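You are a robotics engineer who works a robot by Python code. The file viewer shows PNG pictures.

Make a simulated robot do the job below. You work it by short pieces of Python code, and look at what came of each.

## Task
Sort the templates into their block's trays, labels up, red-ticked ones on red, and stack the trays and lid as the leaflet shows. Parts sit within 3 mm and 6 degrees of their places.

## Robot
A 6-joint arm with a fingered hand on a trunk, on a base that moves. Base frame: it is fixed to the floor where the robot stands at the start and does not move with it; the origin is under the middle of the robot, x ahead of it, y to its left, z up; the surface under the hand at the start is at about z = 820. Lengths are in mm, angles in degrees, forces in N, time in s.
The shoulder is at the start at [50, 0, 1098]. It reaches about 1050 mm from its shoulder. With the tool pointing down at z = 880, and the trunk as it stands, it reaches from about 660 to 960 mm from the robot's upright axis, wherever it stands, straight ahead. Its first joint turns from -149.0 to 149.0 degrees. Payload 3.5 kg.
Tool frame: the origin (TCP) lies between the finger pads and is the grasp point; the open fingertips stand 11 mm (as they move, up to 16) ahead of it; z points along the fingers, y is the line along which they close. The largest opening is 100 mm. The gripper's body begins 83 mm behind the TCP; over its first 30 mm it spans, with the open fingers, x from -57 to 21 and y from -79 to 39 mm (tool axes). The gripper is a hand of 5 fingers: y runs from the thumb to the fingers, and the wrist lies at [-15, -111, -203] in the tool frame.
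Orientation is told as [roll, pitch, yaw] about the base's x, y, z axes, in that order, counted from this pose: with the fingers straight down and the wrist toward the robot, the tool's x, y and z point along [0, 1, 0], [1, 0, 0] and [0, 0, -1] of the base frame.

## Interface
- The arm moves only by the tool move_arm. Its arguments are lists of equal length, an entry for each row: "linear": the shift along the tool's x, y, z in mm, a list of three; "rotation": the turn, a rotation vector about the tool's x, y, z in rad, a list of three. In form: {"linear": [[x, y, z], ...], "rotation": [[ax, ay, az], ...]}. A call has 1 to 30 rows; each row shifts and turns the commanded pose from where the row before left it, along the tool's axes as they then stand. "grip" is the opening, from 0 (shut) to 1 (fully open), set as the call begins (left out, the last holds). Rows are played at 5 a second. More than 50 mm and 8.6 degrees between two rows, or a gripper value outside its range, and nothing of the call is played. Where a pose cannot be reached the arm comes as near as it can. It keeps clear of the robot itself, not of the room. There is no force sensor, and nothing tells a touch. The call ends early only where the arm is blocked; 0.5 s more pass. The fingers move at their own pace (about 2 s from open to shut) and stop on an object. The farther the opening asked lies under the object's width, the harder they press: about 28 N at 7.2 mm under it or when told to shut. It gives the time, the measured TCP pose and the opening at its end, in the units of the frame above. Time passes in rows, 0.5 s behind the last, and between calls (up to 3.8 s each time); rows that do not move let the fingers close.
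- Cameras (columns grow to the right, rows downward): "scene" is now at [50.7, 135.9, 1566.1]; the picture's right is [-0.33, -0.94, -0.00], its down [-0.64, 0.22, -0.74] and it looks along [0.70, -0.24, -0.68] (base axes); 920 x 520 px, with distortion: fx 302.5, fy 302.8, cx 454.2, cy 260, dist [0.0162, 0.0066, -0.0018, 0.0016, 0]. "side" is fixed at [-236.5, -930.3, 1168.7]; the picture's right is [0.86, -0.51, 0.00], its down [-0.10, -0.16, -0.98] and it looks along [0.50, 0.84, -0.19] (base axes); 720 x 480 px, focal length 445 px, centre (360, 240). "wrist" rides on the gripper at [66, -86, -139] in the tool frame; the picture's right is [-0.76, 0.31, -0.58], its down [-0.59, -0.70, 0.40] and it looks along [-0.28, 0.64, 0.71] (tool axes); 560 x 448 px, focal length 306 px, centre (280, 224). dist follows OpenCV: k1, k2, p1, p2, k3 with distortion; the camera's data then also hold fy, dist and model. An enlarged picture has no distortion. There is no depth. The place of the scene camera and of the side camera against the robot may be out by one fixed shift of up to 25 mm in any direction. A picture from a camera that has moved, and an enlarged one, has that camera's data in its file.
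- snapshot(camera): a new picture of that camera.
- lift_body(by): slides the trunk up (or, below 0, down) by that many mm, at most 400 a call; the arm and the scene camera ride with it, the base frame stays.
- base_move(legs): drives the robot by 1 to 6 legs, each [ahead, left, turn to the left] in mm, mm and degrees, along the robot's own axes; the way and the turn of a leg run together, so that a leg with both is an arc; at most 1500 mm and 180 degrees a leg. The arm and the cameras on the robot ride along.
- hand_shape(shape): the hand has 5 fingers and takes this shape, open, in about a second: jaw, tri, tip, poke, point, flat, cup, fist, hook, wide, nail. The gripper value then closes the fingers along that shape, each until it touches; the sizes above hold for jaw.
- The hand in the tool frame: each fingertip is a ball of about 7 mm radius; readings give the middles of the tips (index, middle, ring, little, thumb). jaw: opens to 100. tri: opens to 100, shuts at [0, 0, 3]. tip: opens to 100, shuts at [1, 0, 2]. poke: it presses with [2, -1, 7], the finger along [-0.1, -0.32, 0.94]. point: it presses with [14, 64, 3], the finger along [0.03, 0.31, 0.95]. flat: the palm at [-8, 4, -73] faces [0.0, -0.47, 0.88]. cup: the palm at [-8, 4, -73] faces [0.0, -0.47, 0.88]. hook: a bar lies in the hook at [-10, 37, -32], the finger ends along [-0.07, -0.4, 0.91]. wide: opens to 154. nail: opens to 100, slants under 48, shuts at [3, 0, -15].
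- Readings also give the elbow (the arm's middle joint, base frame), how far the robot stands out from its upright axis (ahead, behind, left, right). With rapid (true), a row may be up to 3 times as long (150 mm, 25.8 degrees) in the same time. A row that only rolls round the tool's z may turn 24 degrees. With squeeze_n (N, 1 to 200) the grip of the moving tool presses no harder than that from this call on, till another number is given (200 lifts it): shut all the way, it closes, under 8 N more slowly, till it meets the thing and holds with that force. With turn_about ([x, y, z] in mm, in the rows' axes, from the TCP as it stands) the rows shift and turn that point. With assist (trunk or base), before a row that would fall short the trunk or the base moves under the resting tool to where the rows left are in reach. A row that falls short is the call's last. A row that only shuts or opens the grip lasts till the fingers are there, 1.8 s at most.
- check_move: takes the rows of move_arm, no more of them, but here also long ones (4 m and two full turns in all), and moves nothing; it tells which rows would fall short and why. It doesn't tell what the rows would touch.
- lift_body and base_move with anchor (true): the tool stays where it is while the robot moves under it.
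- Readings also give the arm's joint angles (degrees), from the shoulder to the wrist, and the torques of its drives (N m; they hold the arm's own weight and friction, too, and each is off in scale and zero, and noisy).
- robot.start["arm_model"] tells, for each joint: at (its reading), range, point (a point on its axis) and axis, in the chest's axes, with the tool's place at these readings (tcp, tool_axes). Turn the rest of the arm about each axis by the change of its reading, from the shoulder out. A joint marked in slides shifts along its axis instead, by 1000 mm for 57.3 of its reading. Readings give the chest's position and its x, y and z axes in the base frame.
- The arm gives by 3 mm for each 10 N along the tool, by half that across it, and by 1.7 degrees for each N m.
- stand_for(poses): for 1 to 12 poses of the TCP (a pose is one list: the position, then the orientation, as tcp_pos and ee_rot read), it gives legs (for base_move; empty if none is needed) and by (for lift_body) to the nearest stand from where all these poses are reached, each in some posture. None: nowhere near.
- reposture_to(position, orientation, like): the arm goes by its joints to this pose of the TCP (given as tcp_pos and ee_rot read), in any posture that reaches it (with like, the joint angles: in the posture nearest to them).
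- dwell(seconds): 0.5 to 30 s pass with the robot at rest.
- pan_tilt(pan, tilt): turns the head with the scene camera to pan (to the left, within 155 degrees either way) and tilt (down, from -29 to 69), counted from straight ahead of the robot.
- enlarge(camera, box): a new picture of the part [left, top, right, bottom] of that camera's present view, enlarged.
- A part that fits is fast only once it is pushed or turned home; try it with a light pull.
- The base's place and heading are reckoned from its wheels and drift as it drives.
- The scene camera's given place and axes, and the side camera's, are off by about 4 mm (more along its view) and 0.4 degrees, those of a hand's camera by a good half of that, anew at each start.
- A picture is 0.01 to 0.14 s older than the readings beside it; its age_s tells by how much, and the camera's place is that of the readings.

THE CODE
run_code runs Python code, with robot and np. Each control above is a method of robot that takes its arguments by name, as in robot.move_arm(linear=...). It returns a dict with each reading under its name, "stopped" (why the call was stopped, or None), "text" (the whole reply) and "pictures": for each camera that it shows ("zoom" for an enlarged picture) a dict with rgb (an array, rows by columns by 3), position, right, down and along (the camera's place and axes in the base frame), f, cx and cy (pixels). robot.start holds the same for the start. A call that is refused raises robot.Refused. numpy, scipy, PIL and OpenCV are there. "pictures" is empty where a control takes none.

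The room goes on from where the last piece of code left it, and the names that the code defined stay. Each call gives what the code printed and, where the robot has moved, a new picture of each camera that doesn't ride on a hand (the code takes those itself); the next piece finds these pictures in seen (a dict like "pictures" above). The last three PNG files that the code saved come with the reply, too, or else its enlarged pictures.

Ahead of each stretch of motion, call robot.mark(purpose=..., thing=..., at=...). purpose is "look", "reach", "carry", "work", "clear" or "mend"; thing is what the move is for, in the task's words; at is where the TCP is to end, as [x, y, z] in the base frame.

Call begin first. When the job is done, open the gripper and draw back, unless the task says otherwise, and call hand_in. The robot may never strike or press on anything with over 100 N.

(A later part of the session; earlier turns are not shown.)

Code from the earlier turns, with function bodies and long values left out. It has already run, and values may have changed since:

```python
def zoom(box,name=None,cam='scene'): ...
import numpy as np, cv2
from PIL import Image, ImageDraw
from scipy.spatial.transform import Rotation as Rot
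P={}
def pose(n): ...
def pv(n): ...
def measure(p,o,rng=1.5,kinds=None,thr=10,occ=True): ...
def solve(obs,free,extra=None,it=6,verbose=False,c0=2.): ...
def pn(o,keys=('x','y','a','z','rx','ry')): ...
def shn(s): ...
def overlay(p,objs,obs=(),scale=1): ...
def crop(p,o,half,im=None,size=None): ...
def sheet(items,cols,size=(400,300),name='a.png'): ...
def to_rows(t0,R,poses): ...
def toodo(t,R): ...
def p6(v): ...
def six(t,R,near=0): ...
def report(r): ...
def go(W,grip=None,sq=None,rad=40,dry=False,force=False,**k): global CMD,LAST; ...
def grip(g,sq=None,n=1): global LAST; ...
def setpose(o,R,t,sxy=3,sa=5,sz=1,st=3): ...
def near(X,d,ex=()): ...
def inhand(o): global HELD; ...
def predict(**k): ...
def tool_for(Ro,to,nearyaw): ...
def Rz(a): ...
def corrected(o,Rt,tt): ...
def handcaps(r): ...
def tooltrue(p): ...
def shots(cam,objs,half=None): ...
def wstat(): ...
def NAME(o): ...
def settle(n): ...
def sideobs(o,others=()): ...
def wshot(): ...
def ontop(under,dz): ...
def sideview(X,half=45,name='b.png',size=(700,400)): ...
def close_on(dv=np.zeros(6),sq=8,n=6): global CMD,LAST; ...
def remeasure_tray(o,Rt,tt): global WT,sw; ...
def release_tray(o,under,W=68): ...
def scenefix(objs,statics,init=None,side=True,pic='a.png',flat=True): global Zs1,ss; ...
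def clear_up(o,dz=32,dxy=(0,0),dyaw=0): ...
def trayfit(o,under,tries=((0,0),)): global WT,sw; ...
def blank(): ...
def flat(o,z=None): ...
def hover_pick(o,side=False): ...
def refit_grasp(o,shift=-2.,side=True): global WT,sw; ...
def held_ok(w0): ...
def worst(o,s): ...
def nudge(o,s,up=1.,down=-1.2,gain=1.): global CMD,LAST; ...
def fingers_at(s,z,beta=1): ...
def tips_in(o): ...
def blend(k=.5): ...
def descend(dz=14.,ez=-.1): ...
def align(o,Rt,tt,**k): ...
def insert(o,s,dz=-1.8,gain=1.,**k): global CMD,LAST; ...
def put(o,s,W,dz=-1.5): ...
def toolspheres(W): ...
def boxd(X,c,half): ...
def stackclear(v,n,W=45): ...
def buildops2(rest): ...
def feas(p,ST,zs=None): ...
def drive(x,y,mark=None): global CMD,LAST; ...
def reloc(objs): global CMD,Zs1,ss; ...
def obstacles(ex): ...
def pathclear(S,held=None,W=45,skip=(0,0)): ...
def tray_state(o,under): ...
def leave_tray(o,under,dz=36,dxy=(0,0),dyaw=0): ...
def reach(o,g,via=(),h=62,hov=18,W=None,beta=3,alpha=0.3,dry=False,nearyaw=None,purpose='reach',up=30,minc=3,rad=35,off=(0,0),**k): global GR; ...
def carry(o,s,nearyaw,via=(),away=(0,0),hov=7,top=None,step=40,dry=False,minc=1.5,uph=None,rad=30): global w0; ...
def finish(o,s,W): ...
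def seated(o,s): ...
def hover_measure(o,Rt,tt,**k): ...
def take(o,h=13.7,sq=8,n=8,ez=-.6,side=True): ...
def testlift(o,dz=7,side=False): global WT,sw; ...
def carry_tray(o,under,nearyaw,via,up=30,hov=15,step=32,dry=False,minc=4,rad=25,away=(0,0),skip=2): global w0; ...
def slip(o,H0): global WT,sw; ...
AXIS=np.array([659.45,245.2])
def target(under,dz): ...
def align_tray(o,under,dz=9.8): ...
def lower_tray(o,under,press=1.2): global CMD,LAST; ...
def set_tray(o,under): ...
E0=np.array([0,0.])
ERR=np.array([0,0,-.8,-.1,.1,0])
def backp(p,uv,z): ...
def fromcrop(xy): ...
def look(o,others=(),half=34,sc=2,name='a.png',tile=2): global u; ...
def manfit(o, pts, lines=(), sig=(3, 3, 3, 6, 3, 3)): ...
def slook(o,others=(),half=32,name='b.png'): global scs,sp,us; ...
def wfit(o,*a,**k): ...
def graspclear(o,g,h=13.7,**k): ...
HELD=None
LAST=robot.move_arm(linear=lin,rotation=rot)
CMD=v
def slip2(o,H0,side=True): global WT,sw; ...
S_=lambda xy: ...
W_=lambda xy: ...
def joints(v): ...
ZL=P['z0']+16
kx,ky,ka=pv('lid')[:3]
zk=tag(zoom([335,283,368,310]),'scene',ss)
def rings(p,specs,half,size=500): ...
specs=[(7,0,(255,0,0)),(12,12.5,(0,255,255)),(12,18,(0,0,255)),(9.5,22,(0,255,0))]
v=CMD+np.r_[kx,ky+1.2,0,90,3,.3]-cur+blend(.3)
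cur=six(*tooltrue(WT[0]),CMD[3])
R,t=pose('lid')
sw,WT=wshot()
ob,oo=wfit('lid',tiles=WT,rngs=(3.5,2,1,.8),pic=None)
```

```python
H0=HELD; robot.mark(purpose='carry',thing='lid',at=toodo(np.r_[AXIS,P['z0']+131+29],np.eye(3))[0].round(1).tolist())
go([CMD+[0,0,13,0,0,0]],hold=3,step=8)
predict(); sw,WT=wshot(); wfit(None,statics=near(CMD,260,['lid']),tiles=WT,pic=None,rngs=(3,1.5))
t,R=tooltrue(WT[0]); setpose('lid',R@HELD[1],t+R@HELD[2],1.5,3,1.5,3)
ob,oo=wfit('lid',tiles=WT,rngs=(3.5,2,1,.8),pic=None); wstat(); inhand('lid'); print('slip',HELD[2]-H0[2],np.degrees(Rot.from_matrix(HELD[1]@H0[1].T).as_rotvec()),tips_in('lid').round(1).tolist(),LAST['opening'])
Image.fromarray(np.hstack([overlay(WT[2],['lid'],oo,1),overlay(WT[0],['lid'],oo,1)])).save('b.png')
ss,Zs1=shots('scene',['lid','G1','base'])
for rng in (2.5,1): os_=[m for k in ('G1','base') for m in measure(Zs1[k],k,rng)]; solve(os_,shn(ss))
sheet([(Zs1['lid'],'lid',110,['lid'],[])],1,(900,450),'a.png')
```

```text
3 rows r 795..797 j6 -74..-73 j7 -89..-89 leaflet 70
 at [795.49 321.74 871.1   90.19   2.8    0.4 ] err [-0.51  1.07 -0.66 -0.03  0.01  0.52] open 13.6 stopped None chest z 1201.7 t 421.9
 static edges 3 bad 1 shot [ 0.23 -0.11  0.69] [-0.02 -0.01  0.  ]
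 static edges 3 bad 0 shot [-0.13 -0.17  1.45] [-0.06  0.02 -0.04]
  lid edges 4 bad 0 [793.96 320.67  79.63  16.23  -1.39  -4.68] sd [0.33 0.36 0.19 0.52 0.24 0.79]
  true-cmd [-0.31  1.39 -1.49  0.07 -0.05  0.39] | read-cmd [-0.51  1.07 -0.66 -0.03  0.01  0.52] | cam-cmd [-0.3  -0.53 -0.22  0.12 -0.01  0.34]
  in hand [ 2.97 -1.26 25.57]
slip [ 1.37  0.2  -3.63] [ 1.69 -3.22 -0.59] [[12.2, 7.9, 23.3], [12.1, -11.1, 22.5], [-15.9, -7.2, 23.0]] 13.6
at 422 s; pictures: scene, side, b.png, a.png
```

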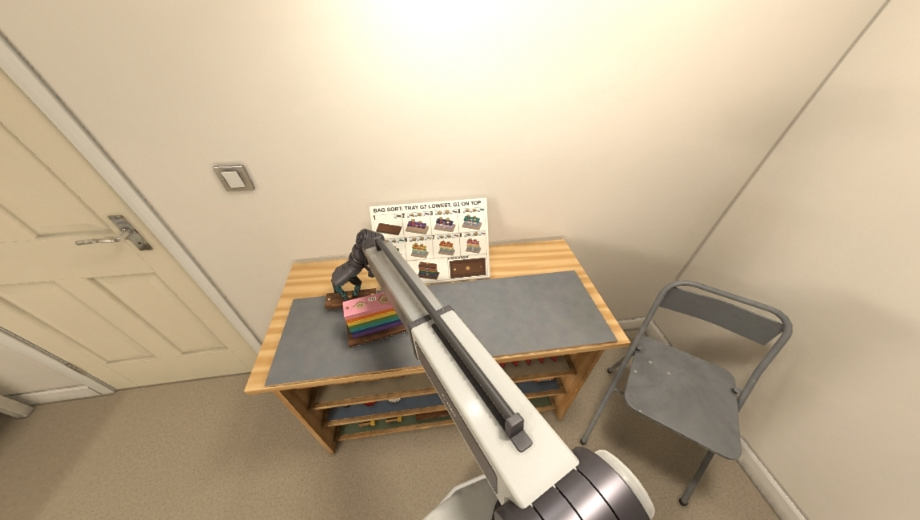

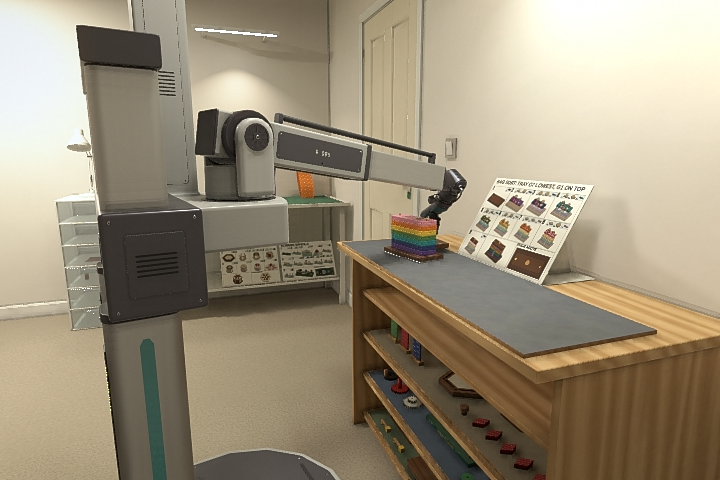

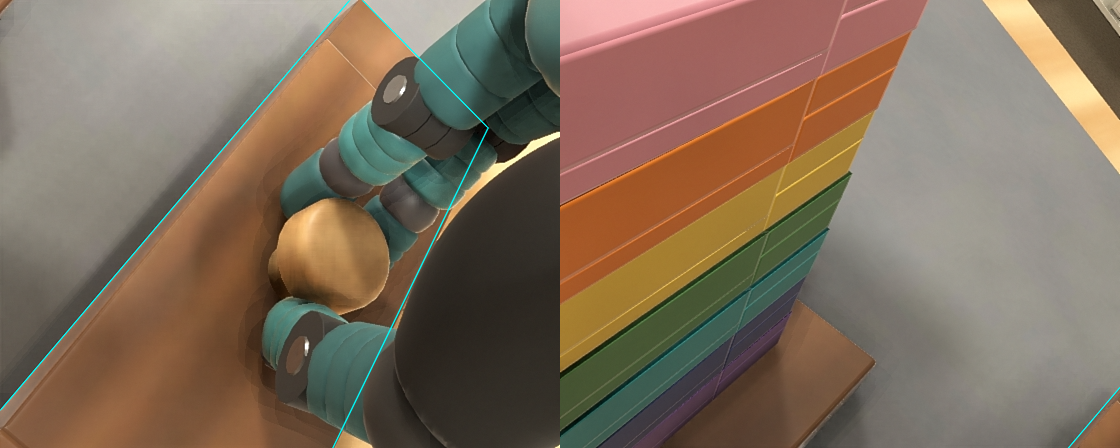

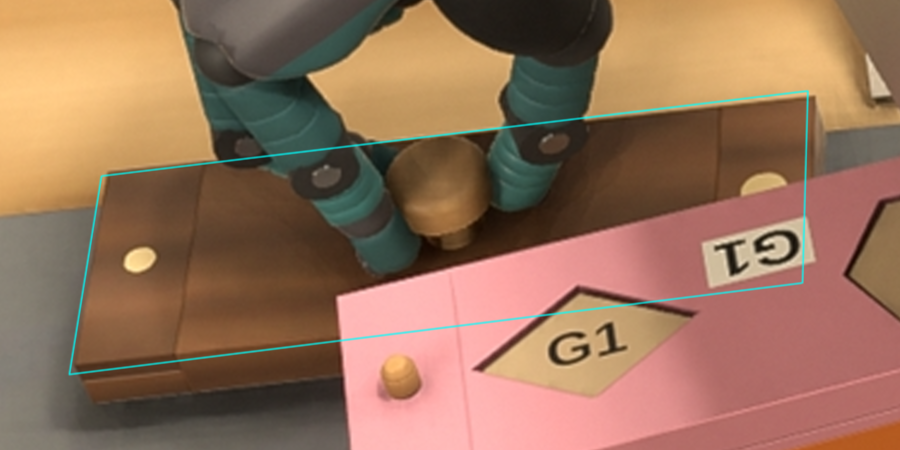

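```python
p=Zs1['lid']; uu,hh=crop(p,'lid',110); sc_=900/(2*hh); F=lambda xy:(np.array(xy,float)-[449.5,224.5])/sc_+uu
t,R=tooltrue(WT[0]); setpose('lid',R@H0[1],t+R@H0[2]); L2,W2=85.0,29.02
pts=[(p,F((105,173)),(L2,-W2,16),1),(p,F((77,366)),(L2,W2,16),1),(p,F((815,96)),(-L2,-W2,16),1),(p,F((91,403)),(L2,W2,0),.7)]
R_,t_=manfit('lid',pts,sig=(1,1,1,3,3,3)); setpose('lid',R_,t_,.7,1,.7,1.5)
ob,oo=wfit('lid',tiles=WT,rngs=(1.2,.8),pic=None,extra_obs=lambda r:measure(p,'lid',min(r,1.))); inhand('lid'); print('slip',HELD[2]-H0[2],np.degrees(Rot.from_matrix(HELD[1]@H0[1].T).as_rotvec()),tips_in('lid').round(1).tolist())
Image.fromarray(np.hstack([overlay(WT[2],['lid'],oo,1),overlay(WT[5],['lid'],oo,1)])).save('b.png'); sheet([(p,'lid',110,['lid'],[])],1,(900,450),'a.png')
```

```text
manfit [ 0.79 -0.52  0.56  1.66  0.98 -1.52] res [ 0.1  0.1 -0.8 -0.3  0.2  0.2  0.6  0.7  0.8 -0.5  0.6  0.6  0.3 -0.5]
 static edges 2 bad 0 shot [ 0.33 -0.26  0.99] [-0.02  0.06  0.06]
  lid edges 4 bad 0 [796.35 319.99  79.69  14.23   0.55  -3.67] sd [0.21 0.32 0.14 0.46 0.17 0.26]
  in hand [ 0.89 -1.71 28.26]
slip [-0.71 -0.25 -0.95] [-0.34 -2.19 -0.52] [[13.1, 10.6, 25.5], [12.9, -8.4, 25.1], [-15.0, -4.6, 26.4]]
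at 422 s; pictures: b.png, a.png
```

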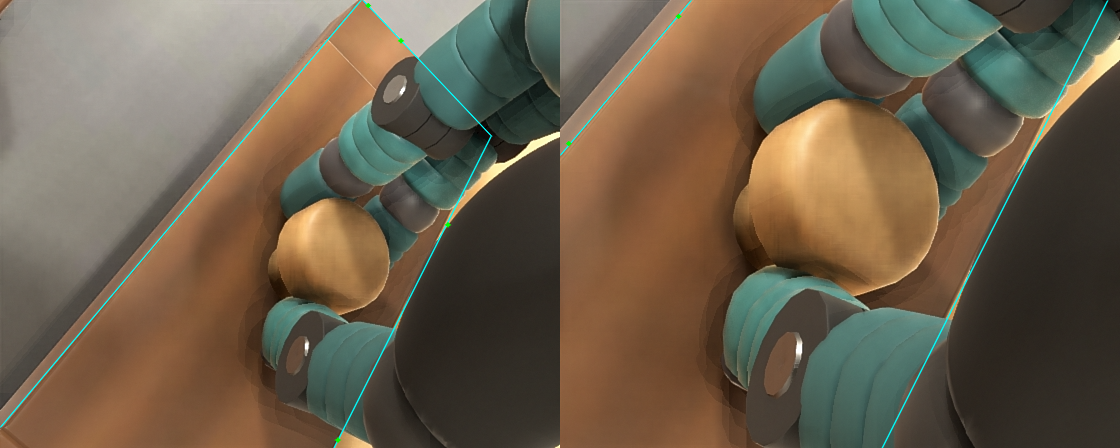

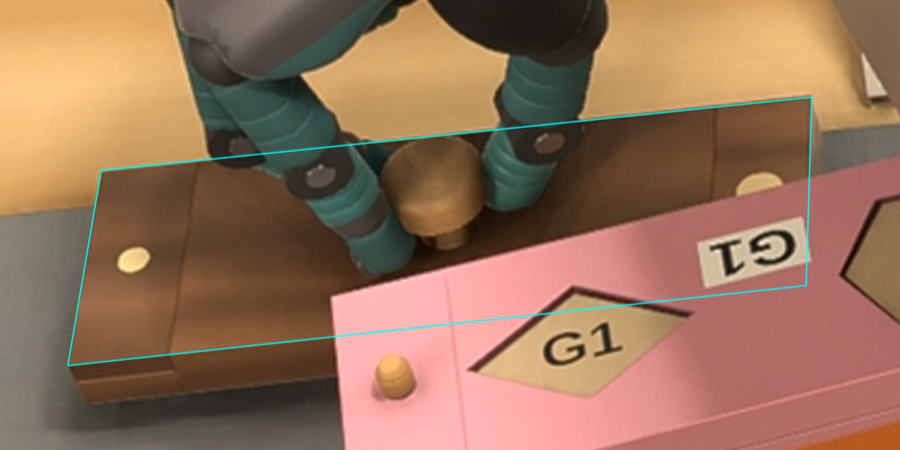

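```python
ERR[:3]=[-1.0,.5,.3]; E0[:]=[-1.0,.5]
via=[(788,316,178,92)]
S=carry_tray('lid','G1',101,via,up=60,step=28,dry=True,skip=0,rad=35,hov=16); print(np.round(S,1).tolist())
lin,rot=to_rows(*p6(CMD),[p6(x) for x in S]); print(robot.check_move(linear=lin,rotation=rot)['text'][:40]); print(NAME('lid'), ontop('G1',0))
```

```text
12 rows r 673..793 j6 -94..-75 j7 -92..-83 leaflet 81
  least clearance 7.2 to G1peg at row 11 [41, 52, 63, 62, 59, 54, 40, 29, 21, 17, 14, 7]
[[796.0, 320.7, 884.2, 90.2, 2.8, -0.1], [796.0, 320.6, 909.0, 90.2, 2.8, -0.1], [795.0, 320.1, 936.6, 90.4, 2.3, -0.0], [793.1, 318.9, 964.1, 90.9, 1.4, 0.2], [790.2, 317.3, 991.5, 91.5, 0.2, 0.6], [777.1, 310.1, 1013.6, 92.7, -0.8, 0.8], [753.4, 297.3, 1017.7, 94.4, -1.0, 0.9], [729.2, 284.1, 1016.3, 96.0, -1.0, 0.9], [704.9, 271.0, 1014.8, 97.7, -1.0, 0.9], [680.7, 257.9, 1013.3, 99.4, -1.0, 0.9], [663.9, 248.8, 1010.5, 100.5, -1.0, 0.9], [660.3, 246.8, 1003.3, 100.8, -1.0, 0.9]]
would fall short: row 10 (row 10: the ar
lid (array([[ 0., -1.,  0.],
       [ 1.,  0.,  0.],
       [ 0.,  0.,  1.]]), array([658.42, 244.96, 959.35]))
at 422 s; pictures: scene, side
```

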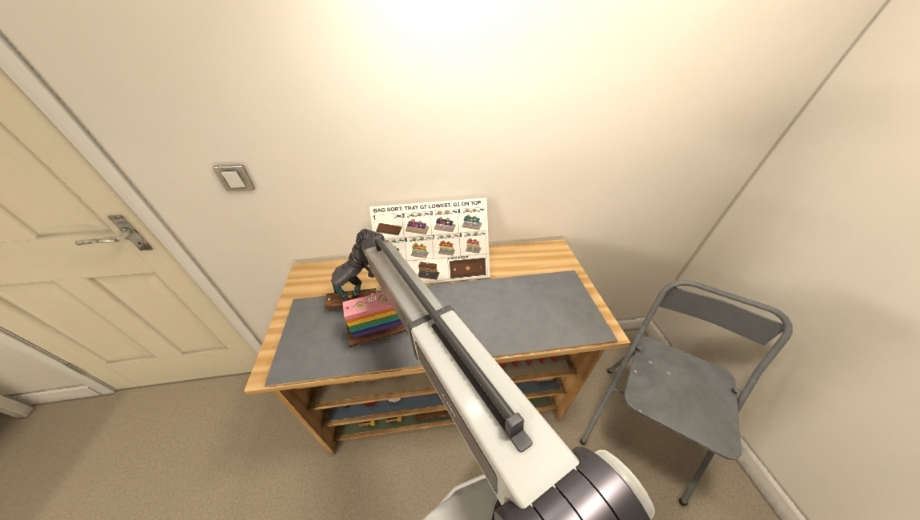

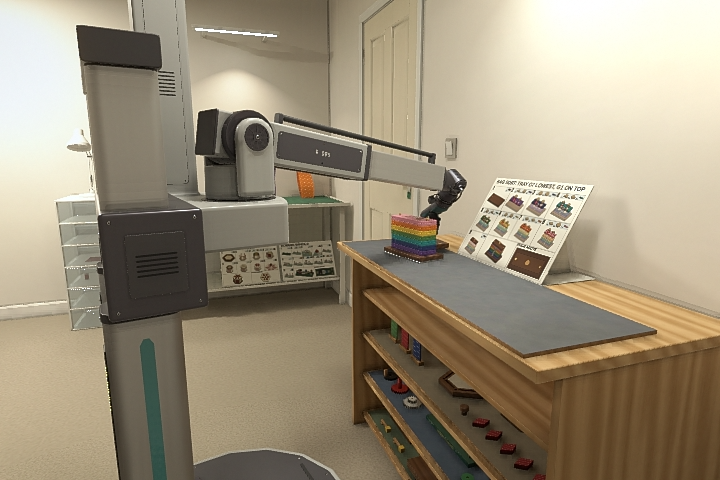

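```python
print(robot.check_move(linear=lin,rotation=rot)['text']); print(LAST['text'][:700])
for j in robot.start['arm_model']['joints'] if isinstance(robot.start['arm_model'],dict) and 'joints' in robot.start['arm_model'] else [robot.start['arm_model']]: print(j)
```

```text
would fall short: row 10 (row 10: the arm would meet the robot's body; short by 9.0 mm and 1.0 degrees; another posture of the arm reaches the last pose; with assist the robot looks for a place from which the rows are in reach)
fingertips at the last pose, as now bent (base frame): [[648.0, 257.0, 1000.0], [667.0, 256.0, 1000.0], [686.0, 232.0, 1059.0], [695.0, 236.0, 1066.0], [663.0, 228.0, 1002.0]]
time_s: 421.9
tcp_pos: [796.1, 319.1, 871.1]
ee_rot: [-2.8, 0.4, 90.1]
opening: 13.6
shape: tri
fingertips: [[9.3, 12.7, 2.7], [-9.4, 9.0, 2.8], [-22.5, -18.9, -56.0], [-31.6, -17.2, -62.7], [-0.4, -17.7, 2.1]]
joint angles: [-11.0, 80.9, 0.0, 18.1, 37.2, -74.0, -88.5]
joint torques: [-0.31, 21.91, 1.28, -5.79, 0.89, 0.12, -0.07]
elbow: [703.6, 190.1, 1095.1]
joints allow a turn about the tool's z of: [160.0, -10.0]
trunk travel left (down, up): [-697.0, 13.0]
robot x, y, heading: [-21.3, 57.2, 0.1]
stands out: [874.0, 334.0, 319.0, 319.0]
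chest position: [-20.0, 58.4, 1201.7]
chest axes: [[1.0, 0.0002, 0.0001], [-0.0002, 1.0, -0.0011], [-0.0001, 0.0011, 1.0]]
head pan, tilt: [-19.1, 42.5]
{'at': [43.71, 112.45, 0.0, 12.6, 24.69, -84.43, -39.91], 'range': [[-147.0, 147.0], [38.0, 138.0], [0.0, 0.0], [0.0, 19.0], [-164.0, 164.0], [-115.0, 115.0], [-172.0, 172.0]], 'point': [[50.8, 0.3, -129.7], [50.9, 0.4, 0.3], [291.5, -229.5, 137.6], [451.8, -382.7, 229.1], [451.8, -382.7, 229.1], [518.7, -446.5, 267.3], [557.7, -446.5, 215.3]], 'axis': [[-0.0008, -0.0003, -1.0], [-0.691, -0.7229, 0.0008], [0.0, 0.0, 0.0], [0.6684, -0.6385, 0.3815], [0.6684, -0.6385, 0.3815], [-0.5128, -0.7671, -0.3854], [0.6011, -0.0003, -0.7992]], 'slides': [False, False, False, True, False, False, False], 'tcp': [629.7, -431.6, 64.2], 'tool_axes': [[0.0001, 1.0, -0.0003], [1.0, -0.0001, -0.0009], [-0.0009, -0.0003, -1.0]]}
at 422 s; pictures: scene, side
```

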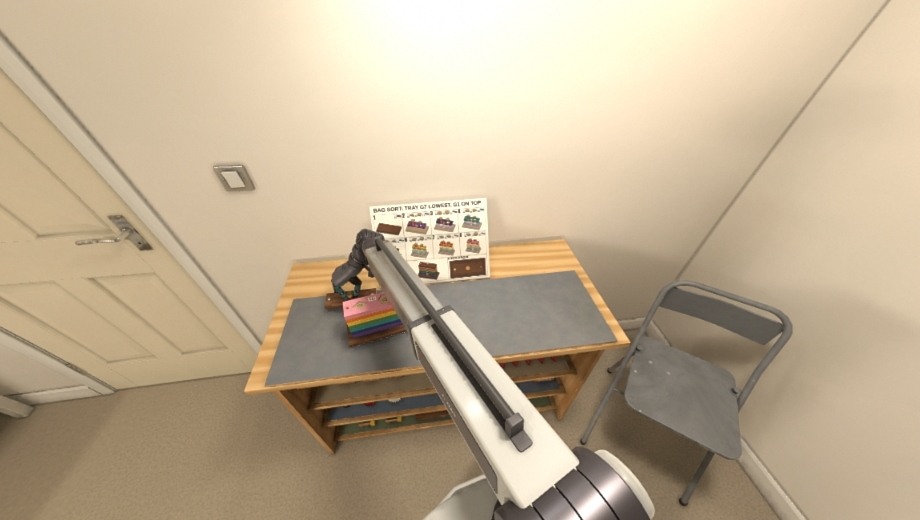

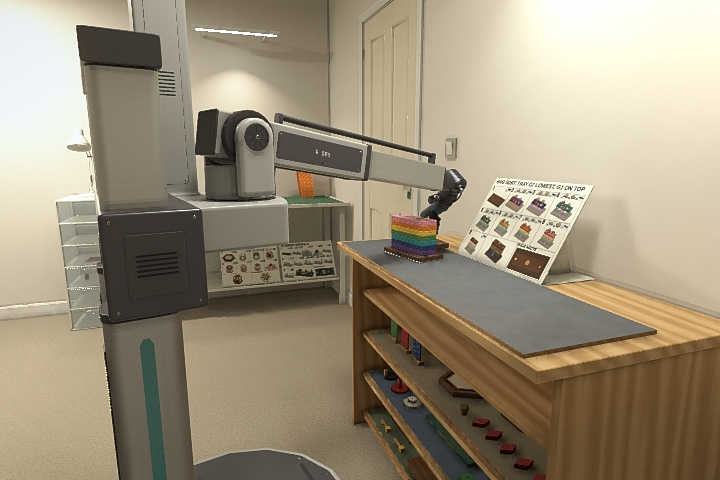

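```python
def ok(path):
    lin,rot=to_rows(*p6(CMD),[p6(x) for x in path]); t=robot.check_move(linear=lin,rotation=rot)['text']; return 'ok' if t.startswith('every row') else t.split('\n')[0][18:120]
e=S[-1].copy()
for b in (-1,1,2.8,5):
    for z in (987,1003,1012):
        v=e.copy(); v[4]=b; v[2]=z; m=v.copy(); m[:2]=CMD[:2]; m[3]=92
        print(b,z,ok([m,v]))
blank()
```

```text
-1 987 ok
-1 1003 ok
-1 1012 row 2 (row 2: the arm would meet the robot's body; short by 16.0 mm and 1.0 degrees; no clear posture 
1 987 ok
1 1003 ok
1 1012 ok
2.8 987 ok
2.8 1003 ok
2.8 1012 ok
5 987 ok
5 1003 ok
5 1012 ok
at 422 s; pictures: scene, side, a.png
```

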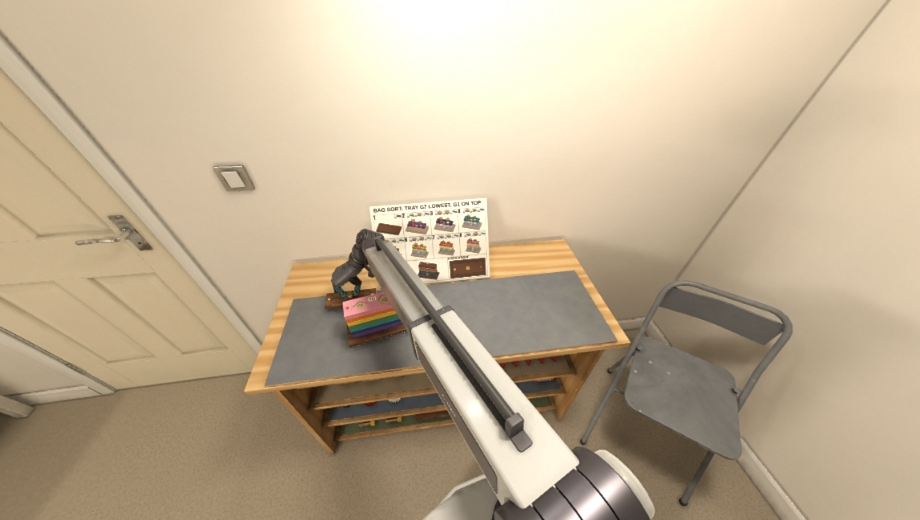

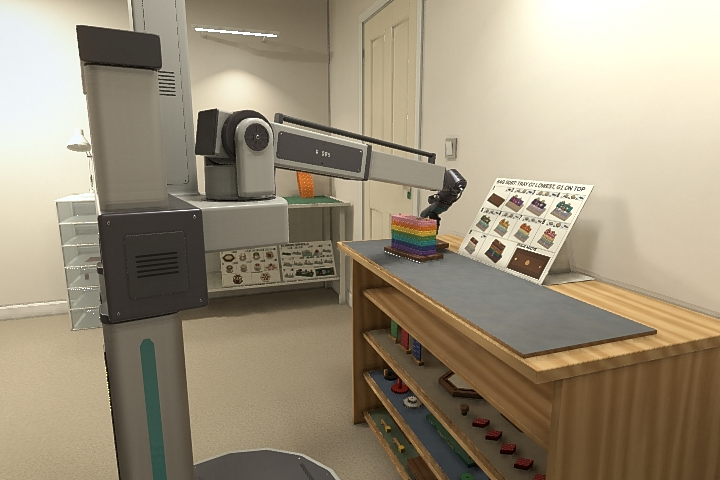

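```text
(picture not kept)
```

```python
Rt,tt=ontop('G1',16); Rh=Rot.from_rotvec([0,np.radians(-1.5),0]).as_matrix()@Rt
v=tool_for(Rh,tt,101)-ERR; print(v)
Wp=[CMD+[0,0,60,0,0,0],np.array([788,316,P['z0']+190,92,2.8,.4]),v+[0,0,9,0,1.6,0],v]
S=go(Wp,rad=35,step=28,astep=7,dry=True); cl=pathclear(S,'lid',16,(0,0)); ck=ok(S); print(ck)
assert cl>4 and ck=='ok'
w0=LAST['opening']; H0=HELD
robot.mark(purpose='carry',thing='lid',at=toodo(v[:3]-[0,0,16],np.eye(3))[0].round(1).tolist())
go(Wp,rad=35,step=28,astep=7,hold=2); held_ok(w0)
ob,oo=hover_measure('lid',*ontop('G1',16),st=2); d=tray_state('lid','G1'); print('slip',HELD[2]-H0[2],np.degrees(Rot.from_matrix(HELD[1]@H0[1].T).as_rotvec()))
```

```text
[ 659.59  246.81 1003.28  100.74    0.48    1.15]
12 rows r 666..793 j6 -92..-75 j7 -93..-84 leaflet 81
  least clearance 7.2 to G1peg at row 11 [40, 52, 63, 62, 61, 53, 38, 25, 19, 15, 14, 7]
ok
12 rows r 666..793 j6 -92..-75 j7 -93..-84 leaflet 81
 at [ 656.51  248.31 1003.5   100.89    0.6     1.3 ] err [-3.09  1.5   0.22  0.16  0.12  0.15] open 15.4 stopped None chest z 1201.7 t 424.8
Traceback (most recent call last):
  File "code238", line 9, in <module>
    ob,oo=hover_measure('lid',*ontop('G1',16),st=2); d=tray_state('lid','G1'); print('slip',HELD[2]-H0[2],np.degrees(Rot.from_matrix(HELD[1]@H0[1].T).as_rotvec()))
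          ~~~~~~~~~~~~~^^^^^^^^^^^^^^^^^^^^^^^^^^^^
  File "code97", line 3, in hover_measure
    def hover_measure(o,Rt,tt,**k): return _hm(o,Rt,tt,st=1. if o in SH else 3,**k)
                                           ~~~^^^^^^^^^^^^^^^^^^^^^^^^^^^^^^^^^^^^^
TypeError: hover_measure() got multiple values for keyword argument 'st'
at 425 s; pictures: scene, side
```

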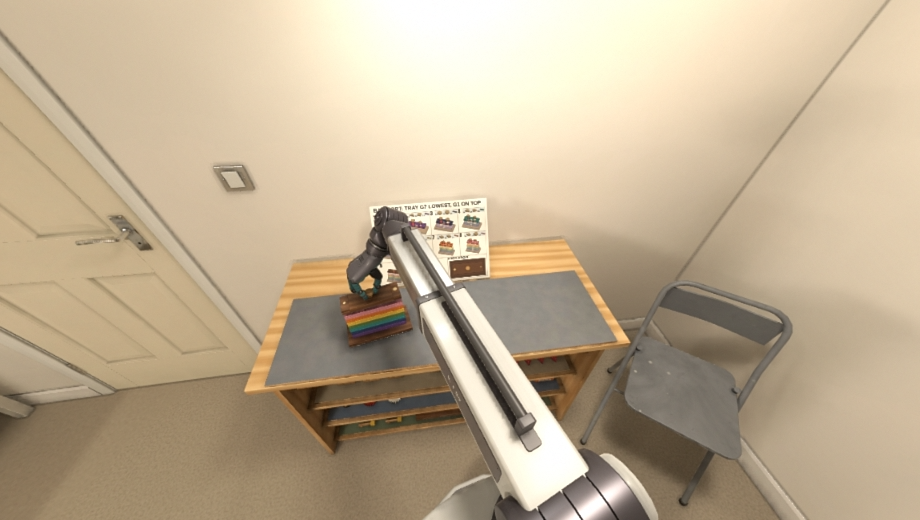

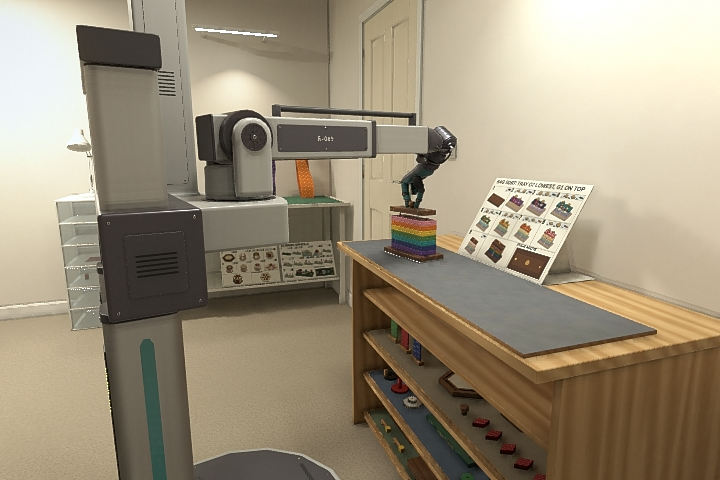

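```python
def lidmeasure(init=None,st=2,rngs=(3,1.5,1,.8)):
    global sw,WT,ss,Zs1
    predict(); sw,WT=wshot(); wfit(None,statics=near(CMD,260,['lid']),tiles=WT,pic=None,rngs=(3,1.5))
    t,R=tooltrue(WT[0]); setpose('lid',*(init or (R@HELD[1],t+R@HELD[2])),2,3,1.5,st)
    ss,Zs1=shots('scene',['lid','G1','G4','base'])
    for rng in (2.5,1): os_=[m for k in ('G4','base') for m in measure(Zs1[k],k,rng)]; solve(os_,shn(ss))
    p=Zs1['lid']; p['caps']=handcaps(LAST); f=sideobs('lid')
    for rng in rngs:
        oo=measure(p,'lid',rng)+measure(f.p,'lid',rng); solve(oo,pn('lid'))
    print('scene+side',pv('lid').round(2),len(oo),'bad',sum(abs(m['res']).max()>3 for m in oo))
    o1=oo; ob,oo=wfit('lid',tiles=WT,rngs=(1,.8),pic=None,extra_obs=lambda r:measure(p,'lid',r)+measure(f.p,'lid',r)); wstat()
    sheet([(p,'lid',115,['lid'],o1),(f.p,'lid',95,['lid'],o1)],1,(900,420),'a.png')
    return ob,oo
ob,oo=lidmeasure(); inhand('lid'); d=tray_state('lid','G1'); print('slip',HELD[2]-H0[2],np.degrees(Rot.from_matrix(HELD[1]@H0[1].T).as_rotvec())); print(pv('G1'))
```

```text
static edges 10 bad 3 shot [ 0.64 -0.43 -1.81] [-0.22  0.16 -0.21]
scene+side [654.78 246.36  91.63 147.38  -0.53   1.02] 11 bad 1
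 static edges 9 bad 2 shot [ 0.35 -0.44 -0.82] [-0.15  0.22 -0.14]
  lid edges 4 bad 0 [653.87 246.19  91.79 147.55  -0.5    1.09] sd [0.12 0.09 0.1  0.07 0.05 0.11]
  true-cmd [-4.21  0.96  0.75  0.18 -0.16  0.1 ] | read-cmd [-3.09  1.5   0.22  0.16  0.12  0.15] | cam-cmd [-3.26  0.7   0.01  0.05  0.15  0.11]
  in hand [ 1.94 -0.65 28.13]
  at pegs [[-2.21, 1.27, 17.15], [-6.89, 1.19, 15.95]]
slip [ 1.05  1.06 -0.13] [-0.1   2.36 -1.59]
[658.42 244.96  89.97 114.93   0.     0.  ]
at 425 s; pictures: a.png
```

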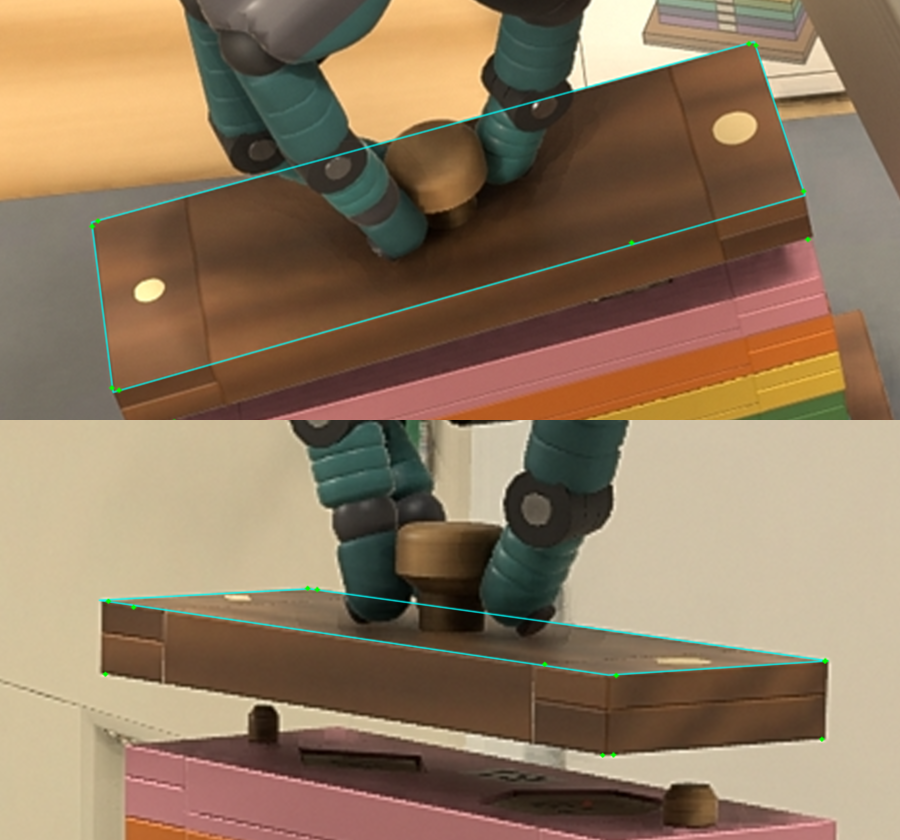

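```python
def relfit(ks=('G1',)):
    f=sideobs('lid',['G1']); p=Zs1['lid']; pg=Zs1['G1']; pg['caps']=p['caps']
    for k in ks: setpose(k,*pose(k),1,1,1e-3,1e-3)
    setpose('lid',*pose('lid'),2,3,1.5,2)
    for rng in (1.5,1,.8):
        oo=measure(p,'lid',rng)+measure(f.p,'lid',rng)+measure(pg,'G1',rng)+measure(f.ps['G1'],'G1',rng); solve(oo,pn('lid')+pn('G1'))
    print('lid',pv('lid').round(2),'G1',pv('G1').round(2),[(m['n'][:3],round(float(abs(m['res']).max()),1)) for m in oo])
    sheet([(pg,'G1',115,['lid','G1'],oo),(f.ps['G1'],'G1',95,['lid','G1'],oo)],1,(900,450),'a.png'); return tray_state('lid','G1')
G1keep=pose('G1'); d=relfit()
```

```text
lid [653.95 246.19  91.73 147.47  -0.53   0.97] G1 [658.78 245.23  90.1  114.93   0.     0.  ] [('lid', 0.9), ('lid', 0.6), ('lid', 3.3), ('lid', 0.7), ('lid', 0.5), ('lid', 0.5), ('lid', 0.9), ('lid', 2.0), ('lid', 0.9), ('lid', 0.4), ('lid', 0.2), ('G1@', 0.7), ('G1@', 0.6), ('G1@', 1.9), ('G1@', 1.4), ('G1@', 0.4), ('G1@', 0.7), ('G1@', 1.9), ('G1@', 3.0), ('G1@', 2.0), ('G1@', 2.2), ('G1@', 1.3), ('G1@', 1.0), ('G1@', 3.8), ('G1@', 4.0), ('G1@', 0.4), ('G1@', 1.3), ('G1@', 0.6), ('G1@', 1.6), ('G1@', 1.7), ('G1@', 0.9), ('G1@', 6.3), ('G1@', 4.6)]
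  at pegs [[-2.72, 1.0, 17.11], [-6.93, 0.93, 15.84]]
at 425 s; pictures: a.png
```

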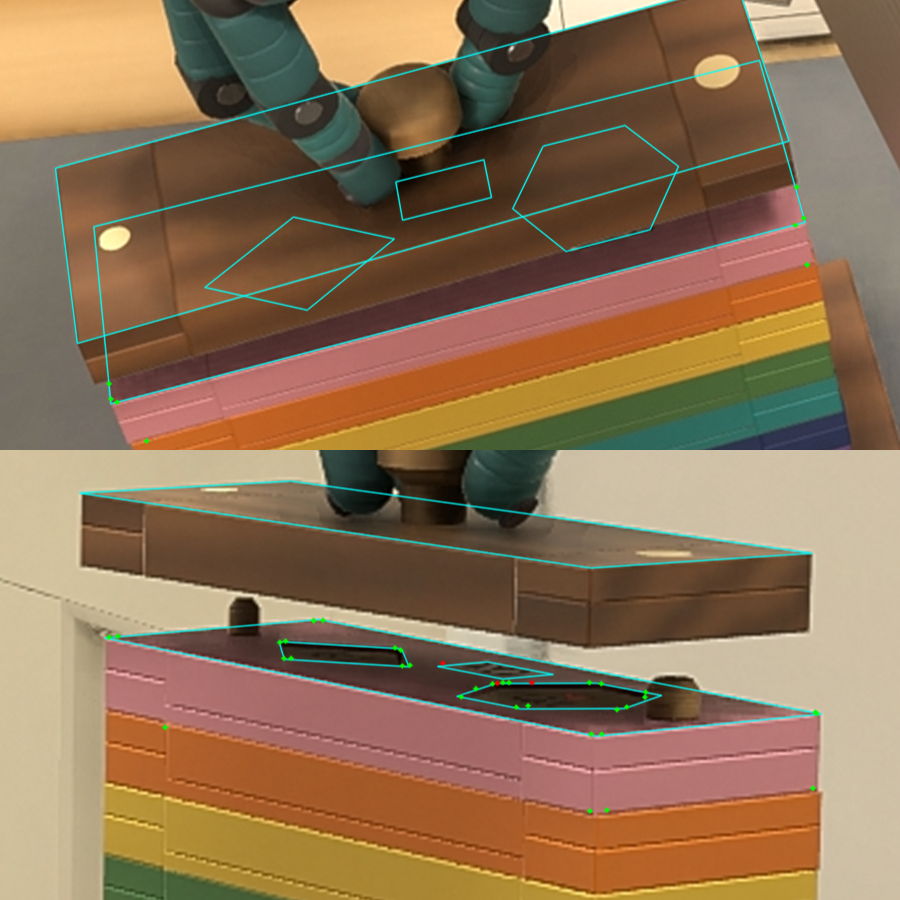

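```python
inhand('lid'); E0[:]=[-2.2,.8]
Rt,tt=target('G1',10.5); v=corrected('lid',Rt,tt)+blend(.7); print('step',v-CMD, ok([v]))
go([v],hold=2); ob,oo=lidmeasure(rngs=(2,1.2,.8)); d=relfit(); inhand('lid')
```

```text
in hand [ 1.86 -0.66 28.21]
step [ 4.13 -1.23 -5.94 -1.73  1.06 -0.33] ok
1 rows r 665..665 j6 -90..-90 j7 -93..-93 leaflet 218
 at [661.21 247.02 997.    99.09   1.6    1.3 ] err [-2.52  1.44 -0.34  0.09  0.06  0.48] open 14.8 stopped None chest z 1201.7 t 425.5
 static edges 10 bad 4 shot [-0.22 -0.56 -0.63] [ 0.13 -0.08  0.12]
scene+side [659.78 244.76  89.34 141.5   -0.23  -0.08] 11 bad 1
 static edges 9 bad 2 shot [-0.32 -0.56 -0.  ] [ 0.19 -0.03  0.17]
  lid edges 4 bad 0 [659.61 244.32  89.58 141.63  -0.17   0.17] sd [0.09 0.1  0.1  0.07 0.05 0.11]
  true-cmd [-2.83  1.48  0.01  0.11  0.23  0.64] | read-cmd [-2.52  1.44 -0.34  0.09  0.06  0.48] | cam-cmd [-2.91  1.82  0.36  0.15  0.04  0.44]
lid [659.66 244.32  89.48 141.57  -0.23  -0.06] G1 [658.83 244.93  90.43 114.93   0.     0.  ] [('lid', 1.2), ('lid', 0.7), ('lid', 1.2), ('lid', 0.4), ('lid', 0.5), ('lid', 1.0), ('lid', 0.5), ('lid', 3.0), ('lid', 0.5), ('lid', 0.9), ('lid', 0.5), ('G1@', 0.8), ('G1@', 5.7), ('G1@', 0.9), ('G1@', 0.5), ('G1@', 2.1), ('G1@', 1.3), ('G1@', 2.8), ('G1@', 2.2), ('G1@', 1.8), ('G1@', 2.3), ('G1@', 3.5), ('G1@', 3.8), ('G1@', 0.6), ('G1@', 1.4), ('G1@', 1.0), ('G1@', 1.5), ('G1@', 7.0), ('G1@', 2.4), ('G1@', 3.6)]
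  at pegs [[-0.38, -0.61, 10.87], [2.04, -0.62, 10.28]]
  in hand [ 2.5  -1.82 27.41]
at 426 s; pictures: scene, side, a.png
```

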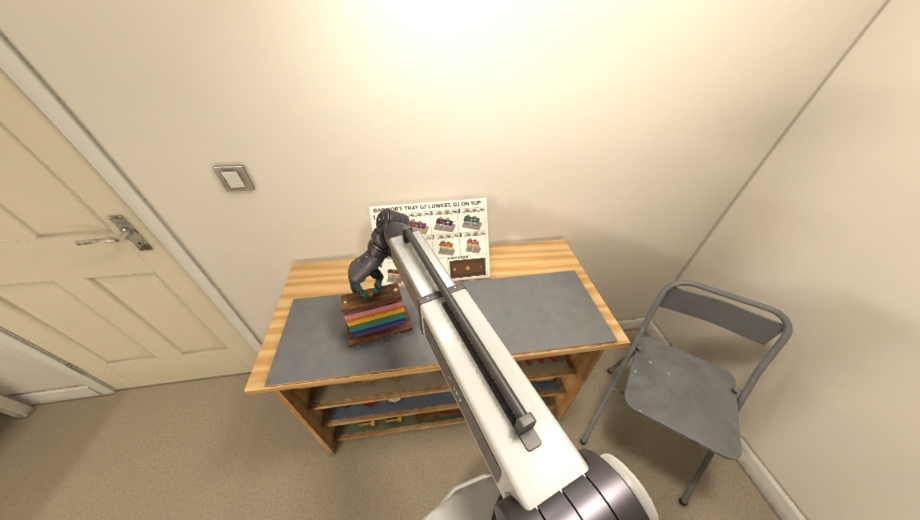

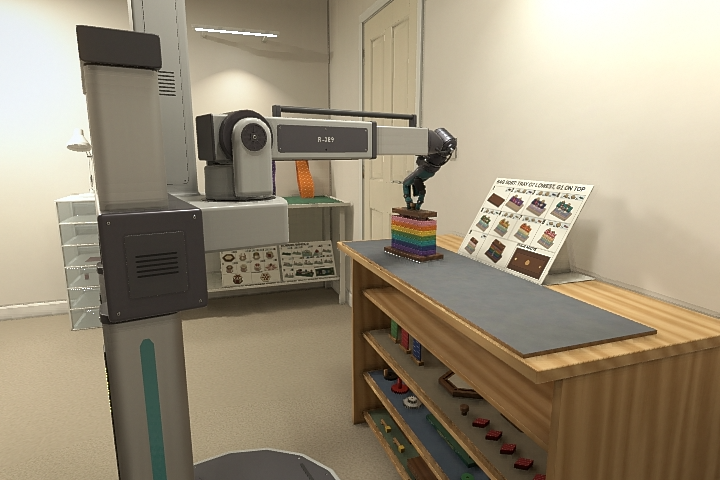

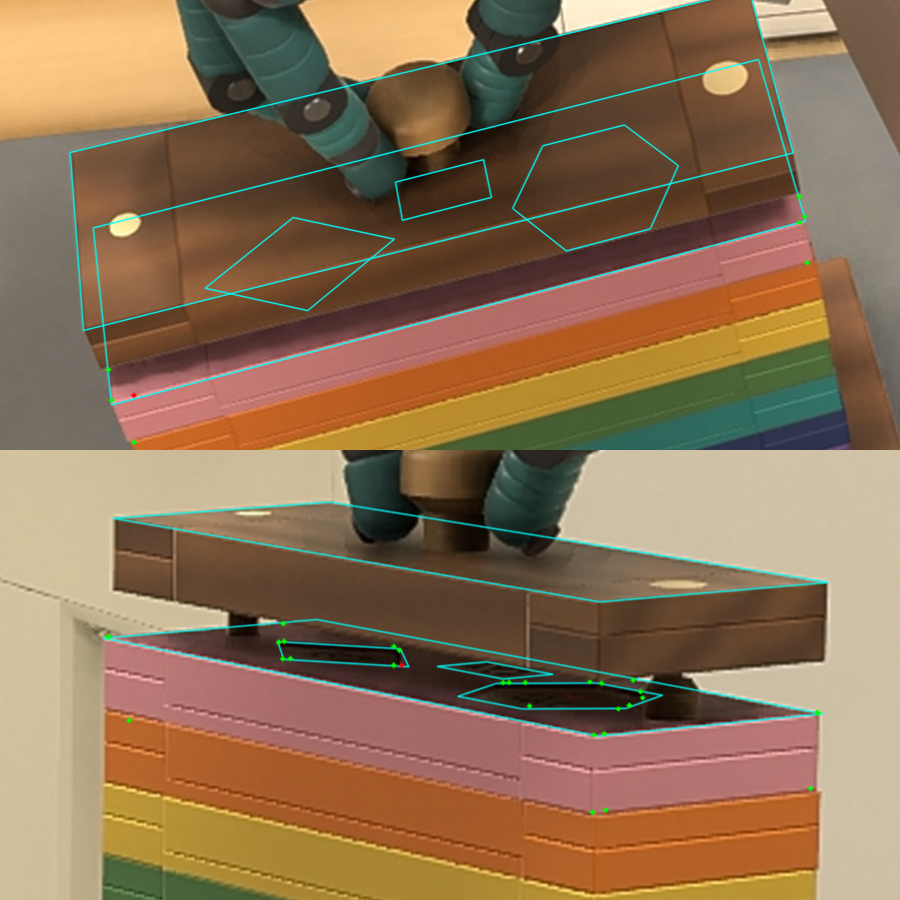

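```python
setpose('G1',Rz(90.2),np.array([658.72,245.08,P['z0']+114.93]),.5,.5,1e-3,1e-3); E0[:]=[-2.6,1.2]
Rt,tt=target('G1',0); v=corrected('lid',Rt,tt)+blend(.8); print('step',v-CMD)
ps=[v+[0,0,z,0,0,0] for z in (9.5,9,5,1.5,-1.8)]; print(ok(ps))
lin,rot=to_rows(*p6(CMD),[p6(x) for x in ps]); LAST=robot.move_arm(linear=lin,rotation=rot); CMD=ps[-1]; report(LAST)
ob,oo=lidmeasure(init=(Rt,tt+[0,0,.3]),rngs=(2,1.2,.8)); d=tray_state('lid','G1'); inhand('lid'); slook('lid',half=95)
```

```text
step [ -0.64   0.84 -10.57   0.57  -0.02  -0.23]
ok
 at [661.61 247.42 987.2   99.59   1.8    1.  ] err [-1.48  1.    2.23  0.02  0.28  0.41] open 14.8 stopped None chest z 1201.7 t 426.7
 static edges 9 bad 2 shot [ 0.64  1.2  -1.8 ] [-0.06 -0.14  0.17]
scene+side [660.5  245.7   90.23 131.28   0.14   0.15] 11 bad 0
 static edges 10 bad 3 shot [ 1.02  0.86 -1.19] [ 0.05 -0.02  0.11]
  lid edges 4 bad 1 [659.04 245.42  90.24 131.47   0.19   0.05] sd [0.14 0.08 0.12 0.07 0.05 0.12]
  true-cmd [-0.29  0.21  3.29  0.06  0.46  0.44] | read-cmd [-1.48  1.    2.23  0.02  0.28  0.41] | cam-cmd [-1.59  1.25  1.98  0.01  0.44  0.34]
  at pegs [[0.37, 0.34, 0.23], [0.26, 0.34, 0.72]]
  in hand [ 4.9  -0.06 28.3 ]
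at 427 s; pictures: scene, side, a.png, b.png
```

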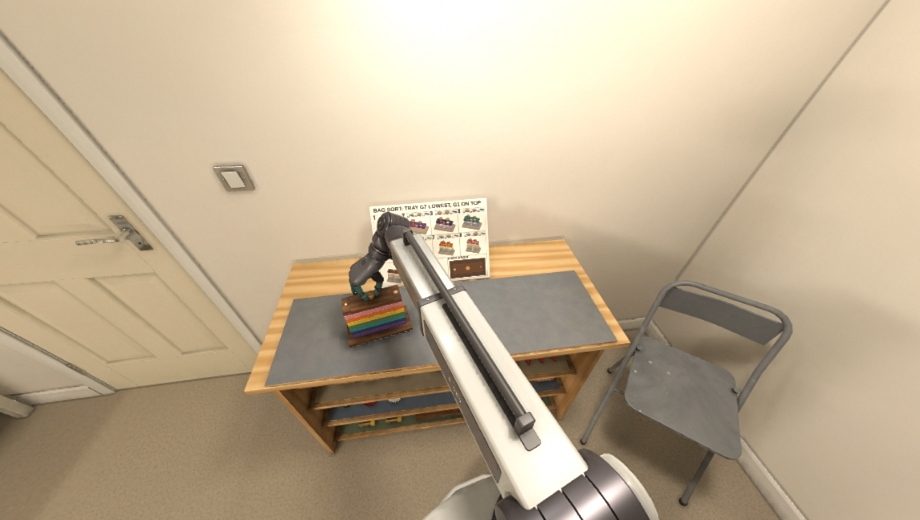

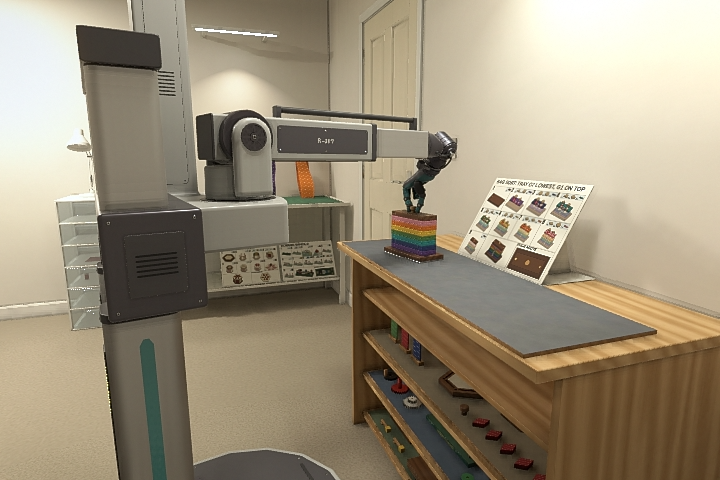

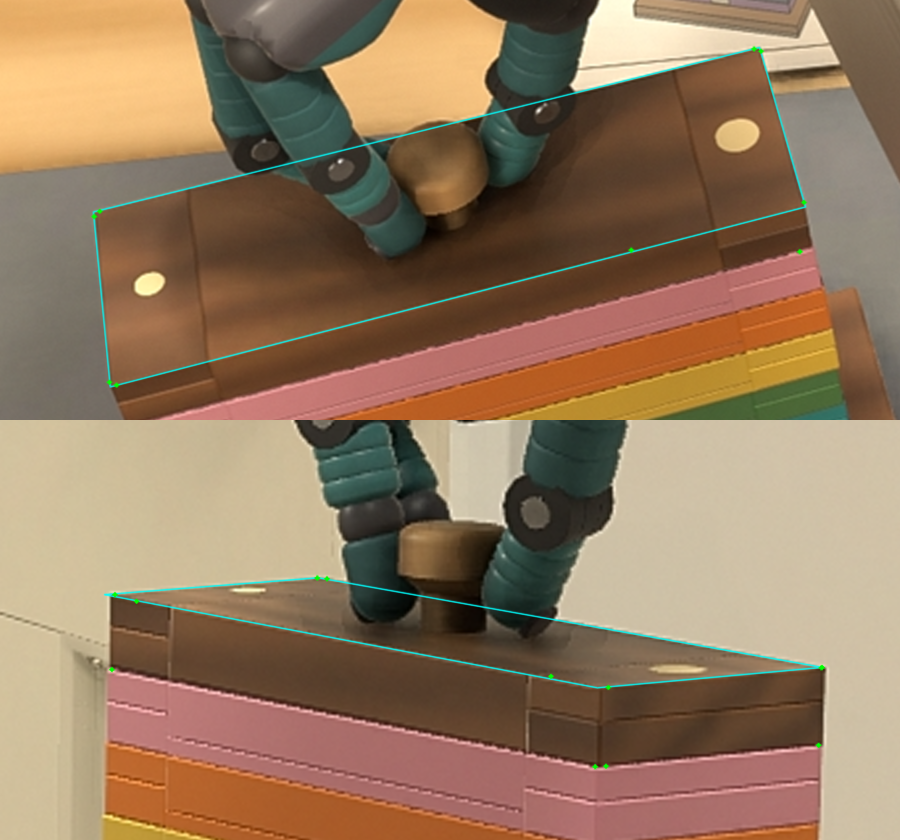

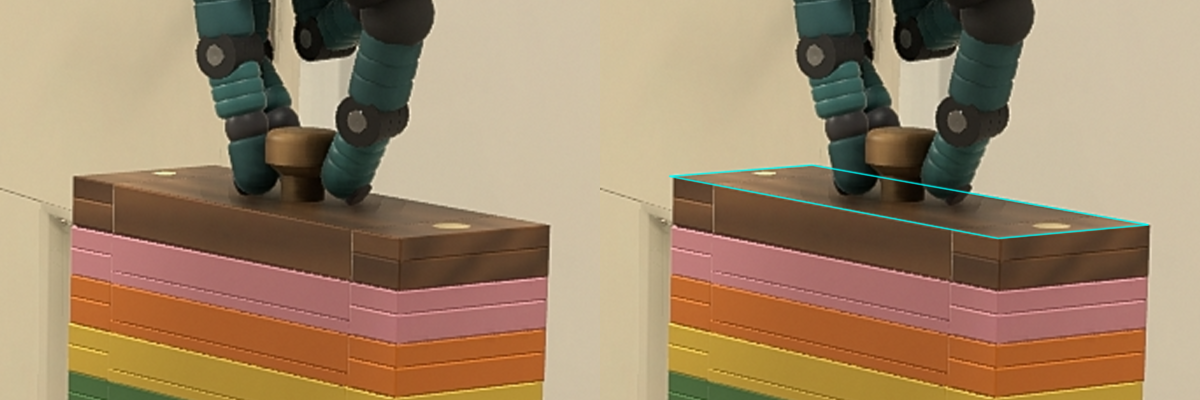

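```python
robot.mark(purpose='work',thing='lid',at=toodo(CMD[:3],np.eye(3))[0].round(1).tolist())
ps=[CMD+[0,0,z,0,0,0] for z in (-2.5,-2.5,1.2)]
lin,rot=to_rows(*p6(CMD),[p6(x) for x in ps]); LAST=robot.move_arm(linear=lin,rotation=rot); CMD=ps[-1]; report(LAST)
robot.mark(purpose='clear',thing='lid',at=toodo(np.array([600,20,1040.]),np.eye(3))[0].round(1).tolist())
grip(62); print(tips_in('lid').round(1) if False else '')
Wp=[CMD+[0,0,24,0,2.5,0],np.array([625,205,1040,88,7,.5]),np.array([600,20,1040,45,3,.3])]
S=go(Wp,rad=22,dry=True); cl=pathclear(S,None,62,(0,0)); print(ok(S)); print(np.round(S,0).tolist()); slook('lid',half=95)
```

```text
at [661.51 247.52 987.2   99.59   1.8    1.2 ] err [-1.58  1.1   1.03  0.02  0.28  0.61] open 15.2 stopped None chest z 1201.4 t 427.6
 at [661.31 248.52 988.4   99.59   1.8    0.9 ] err [-1.78  2.1   2.23  0.02  0.28  0.31] open 65.2 stopped None chest z 1201.6 t 429.5
 tips [[8.9, 37.7, 3.6], [-8.0, 41.7, 3.2], [-0.3, -40.2, 3.1]]

10 rows r 512..658 j6 -89..-74 j7 -94..-63 leaflet 225
  least clearance 15.7 to knob at row 1 [16, 15, 29, 38, 53, 54, 66, 87, 106, 115]
ok
[[662.0, 246.0, 1004.0, 99.0, 3.0, 1.0], [644.0, 226.0, 1025.0, 94.0, 6.0, 1.0], [626.0, 200.0, 1038.0, 87.0, 7.0, 0.0], [620.0, 171.0, 1040.0, 80.0, 6.0, 0.0], [616.0, 141.0, 1040.0, 73.0, 6.0, 0.0], [612.0, 111.0, 1040.0, 66.0, 5.0, 0.0], [608.0, 81.0, 1040.0, 59.0, 4.0, 0.0], [604.0, 51.0, 1040.0, 52.0, 4.0, 0.0], [601.0, 30.0, 1040.0, 47.0, 3.0, 0.0], [600.0, 20.0, 1040.0, 45.0, 3.0, 0.0]]
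at 430 s; pictures: scene, side, b.png
```

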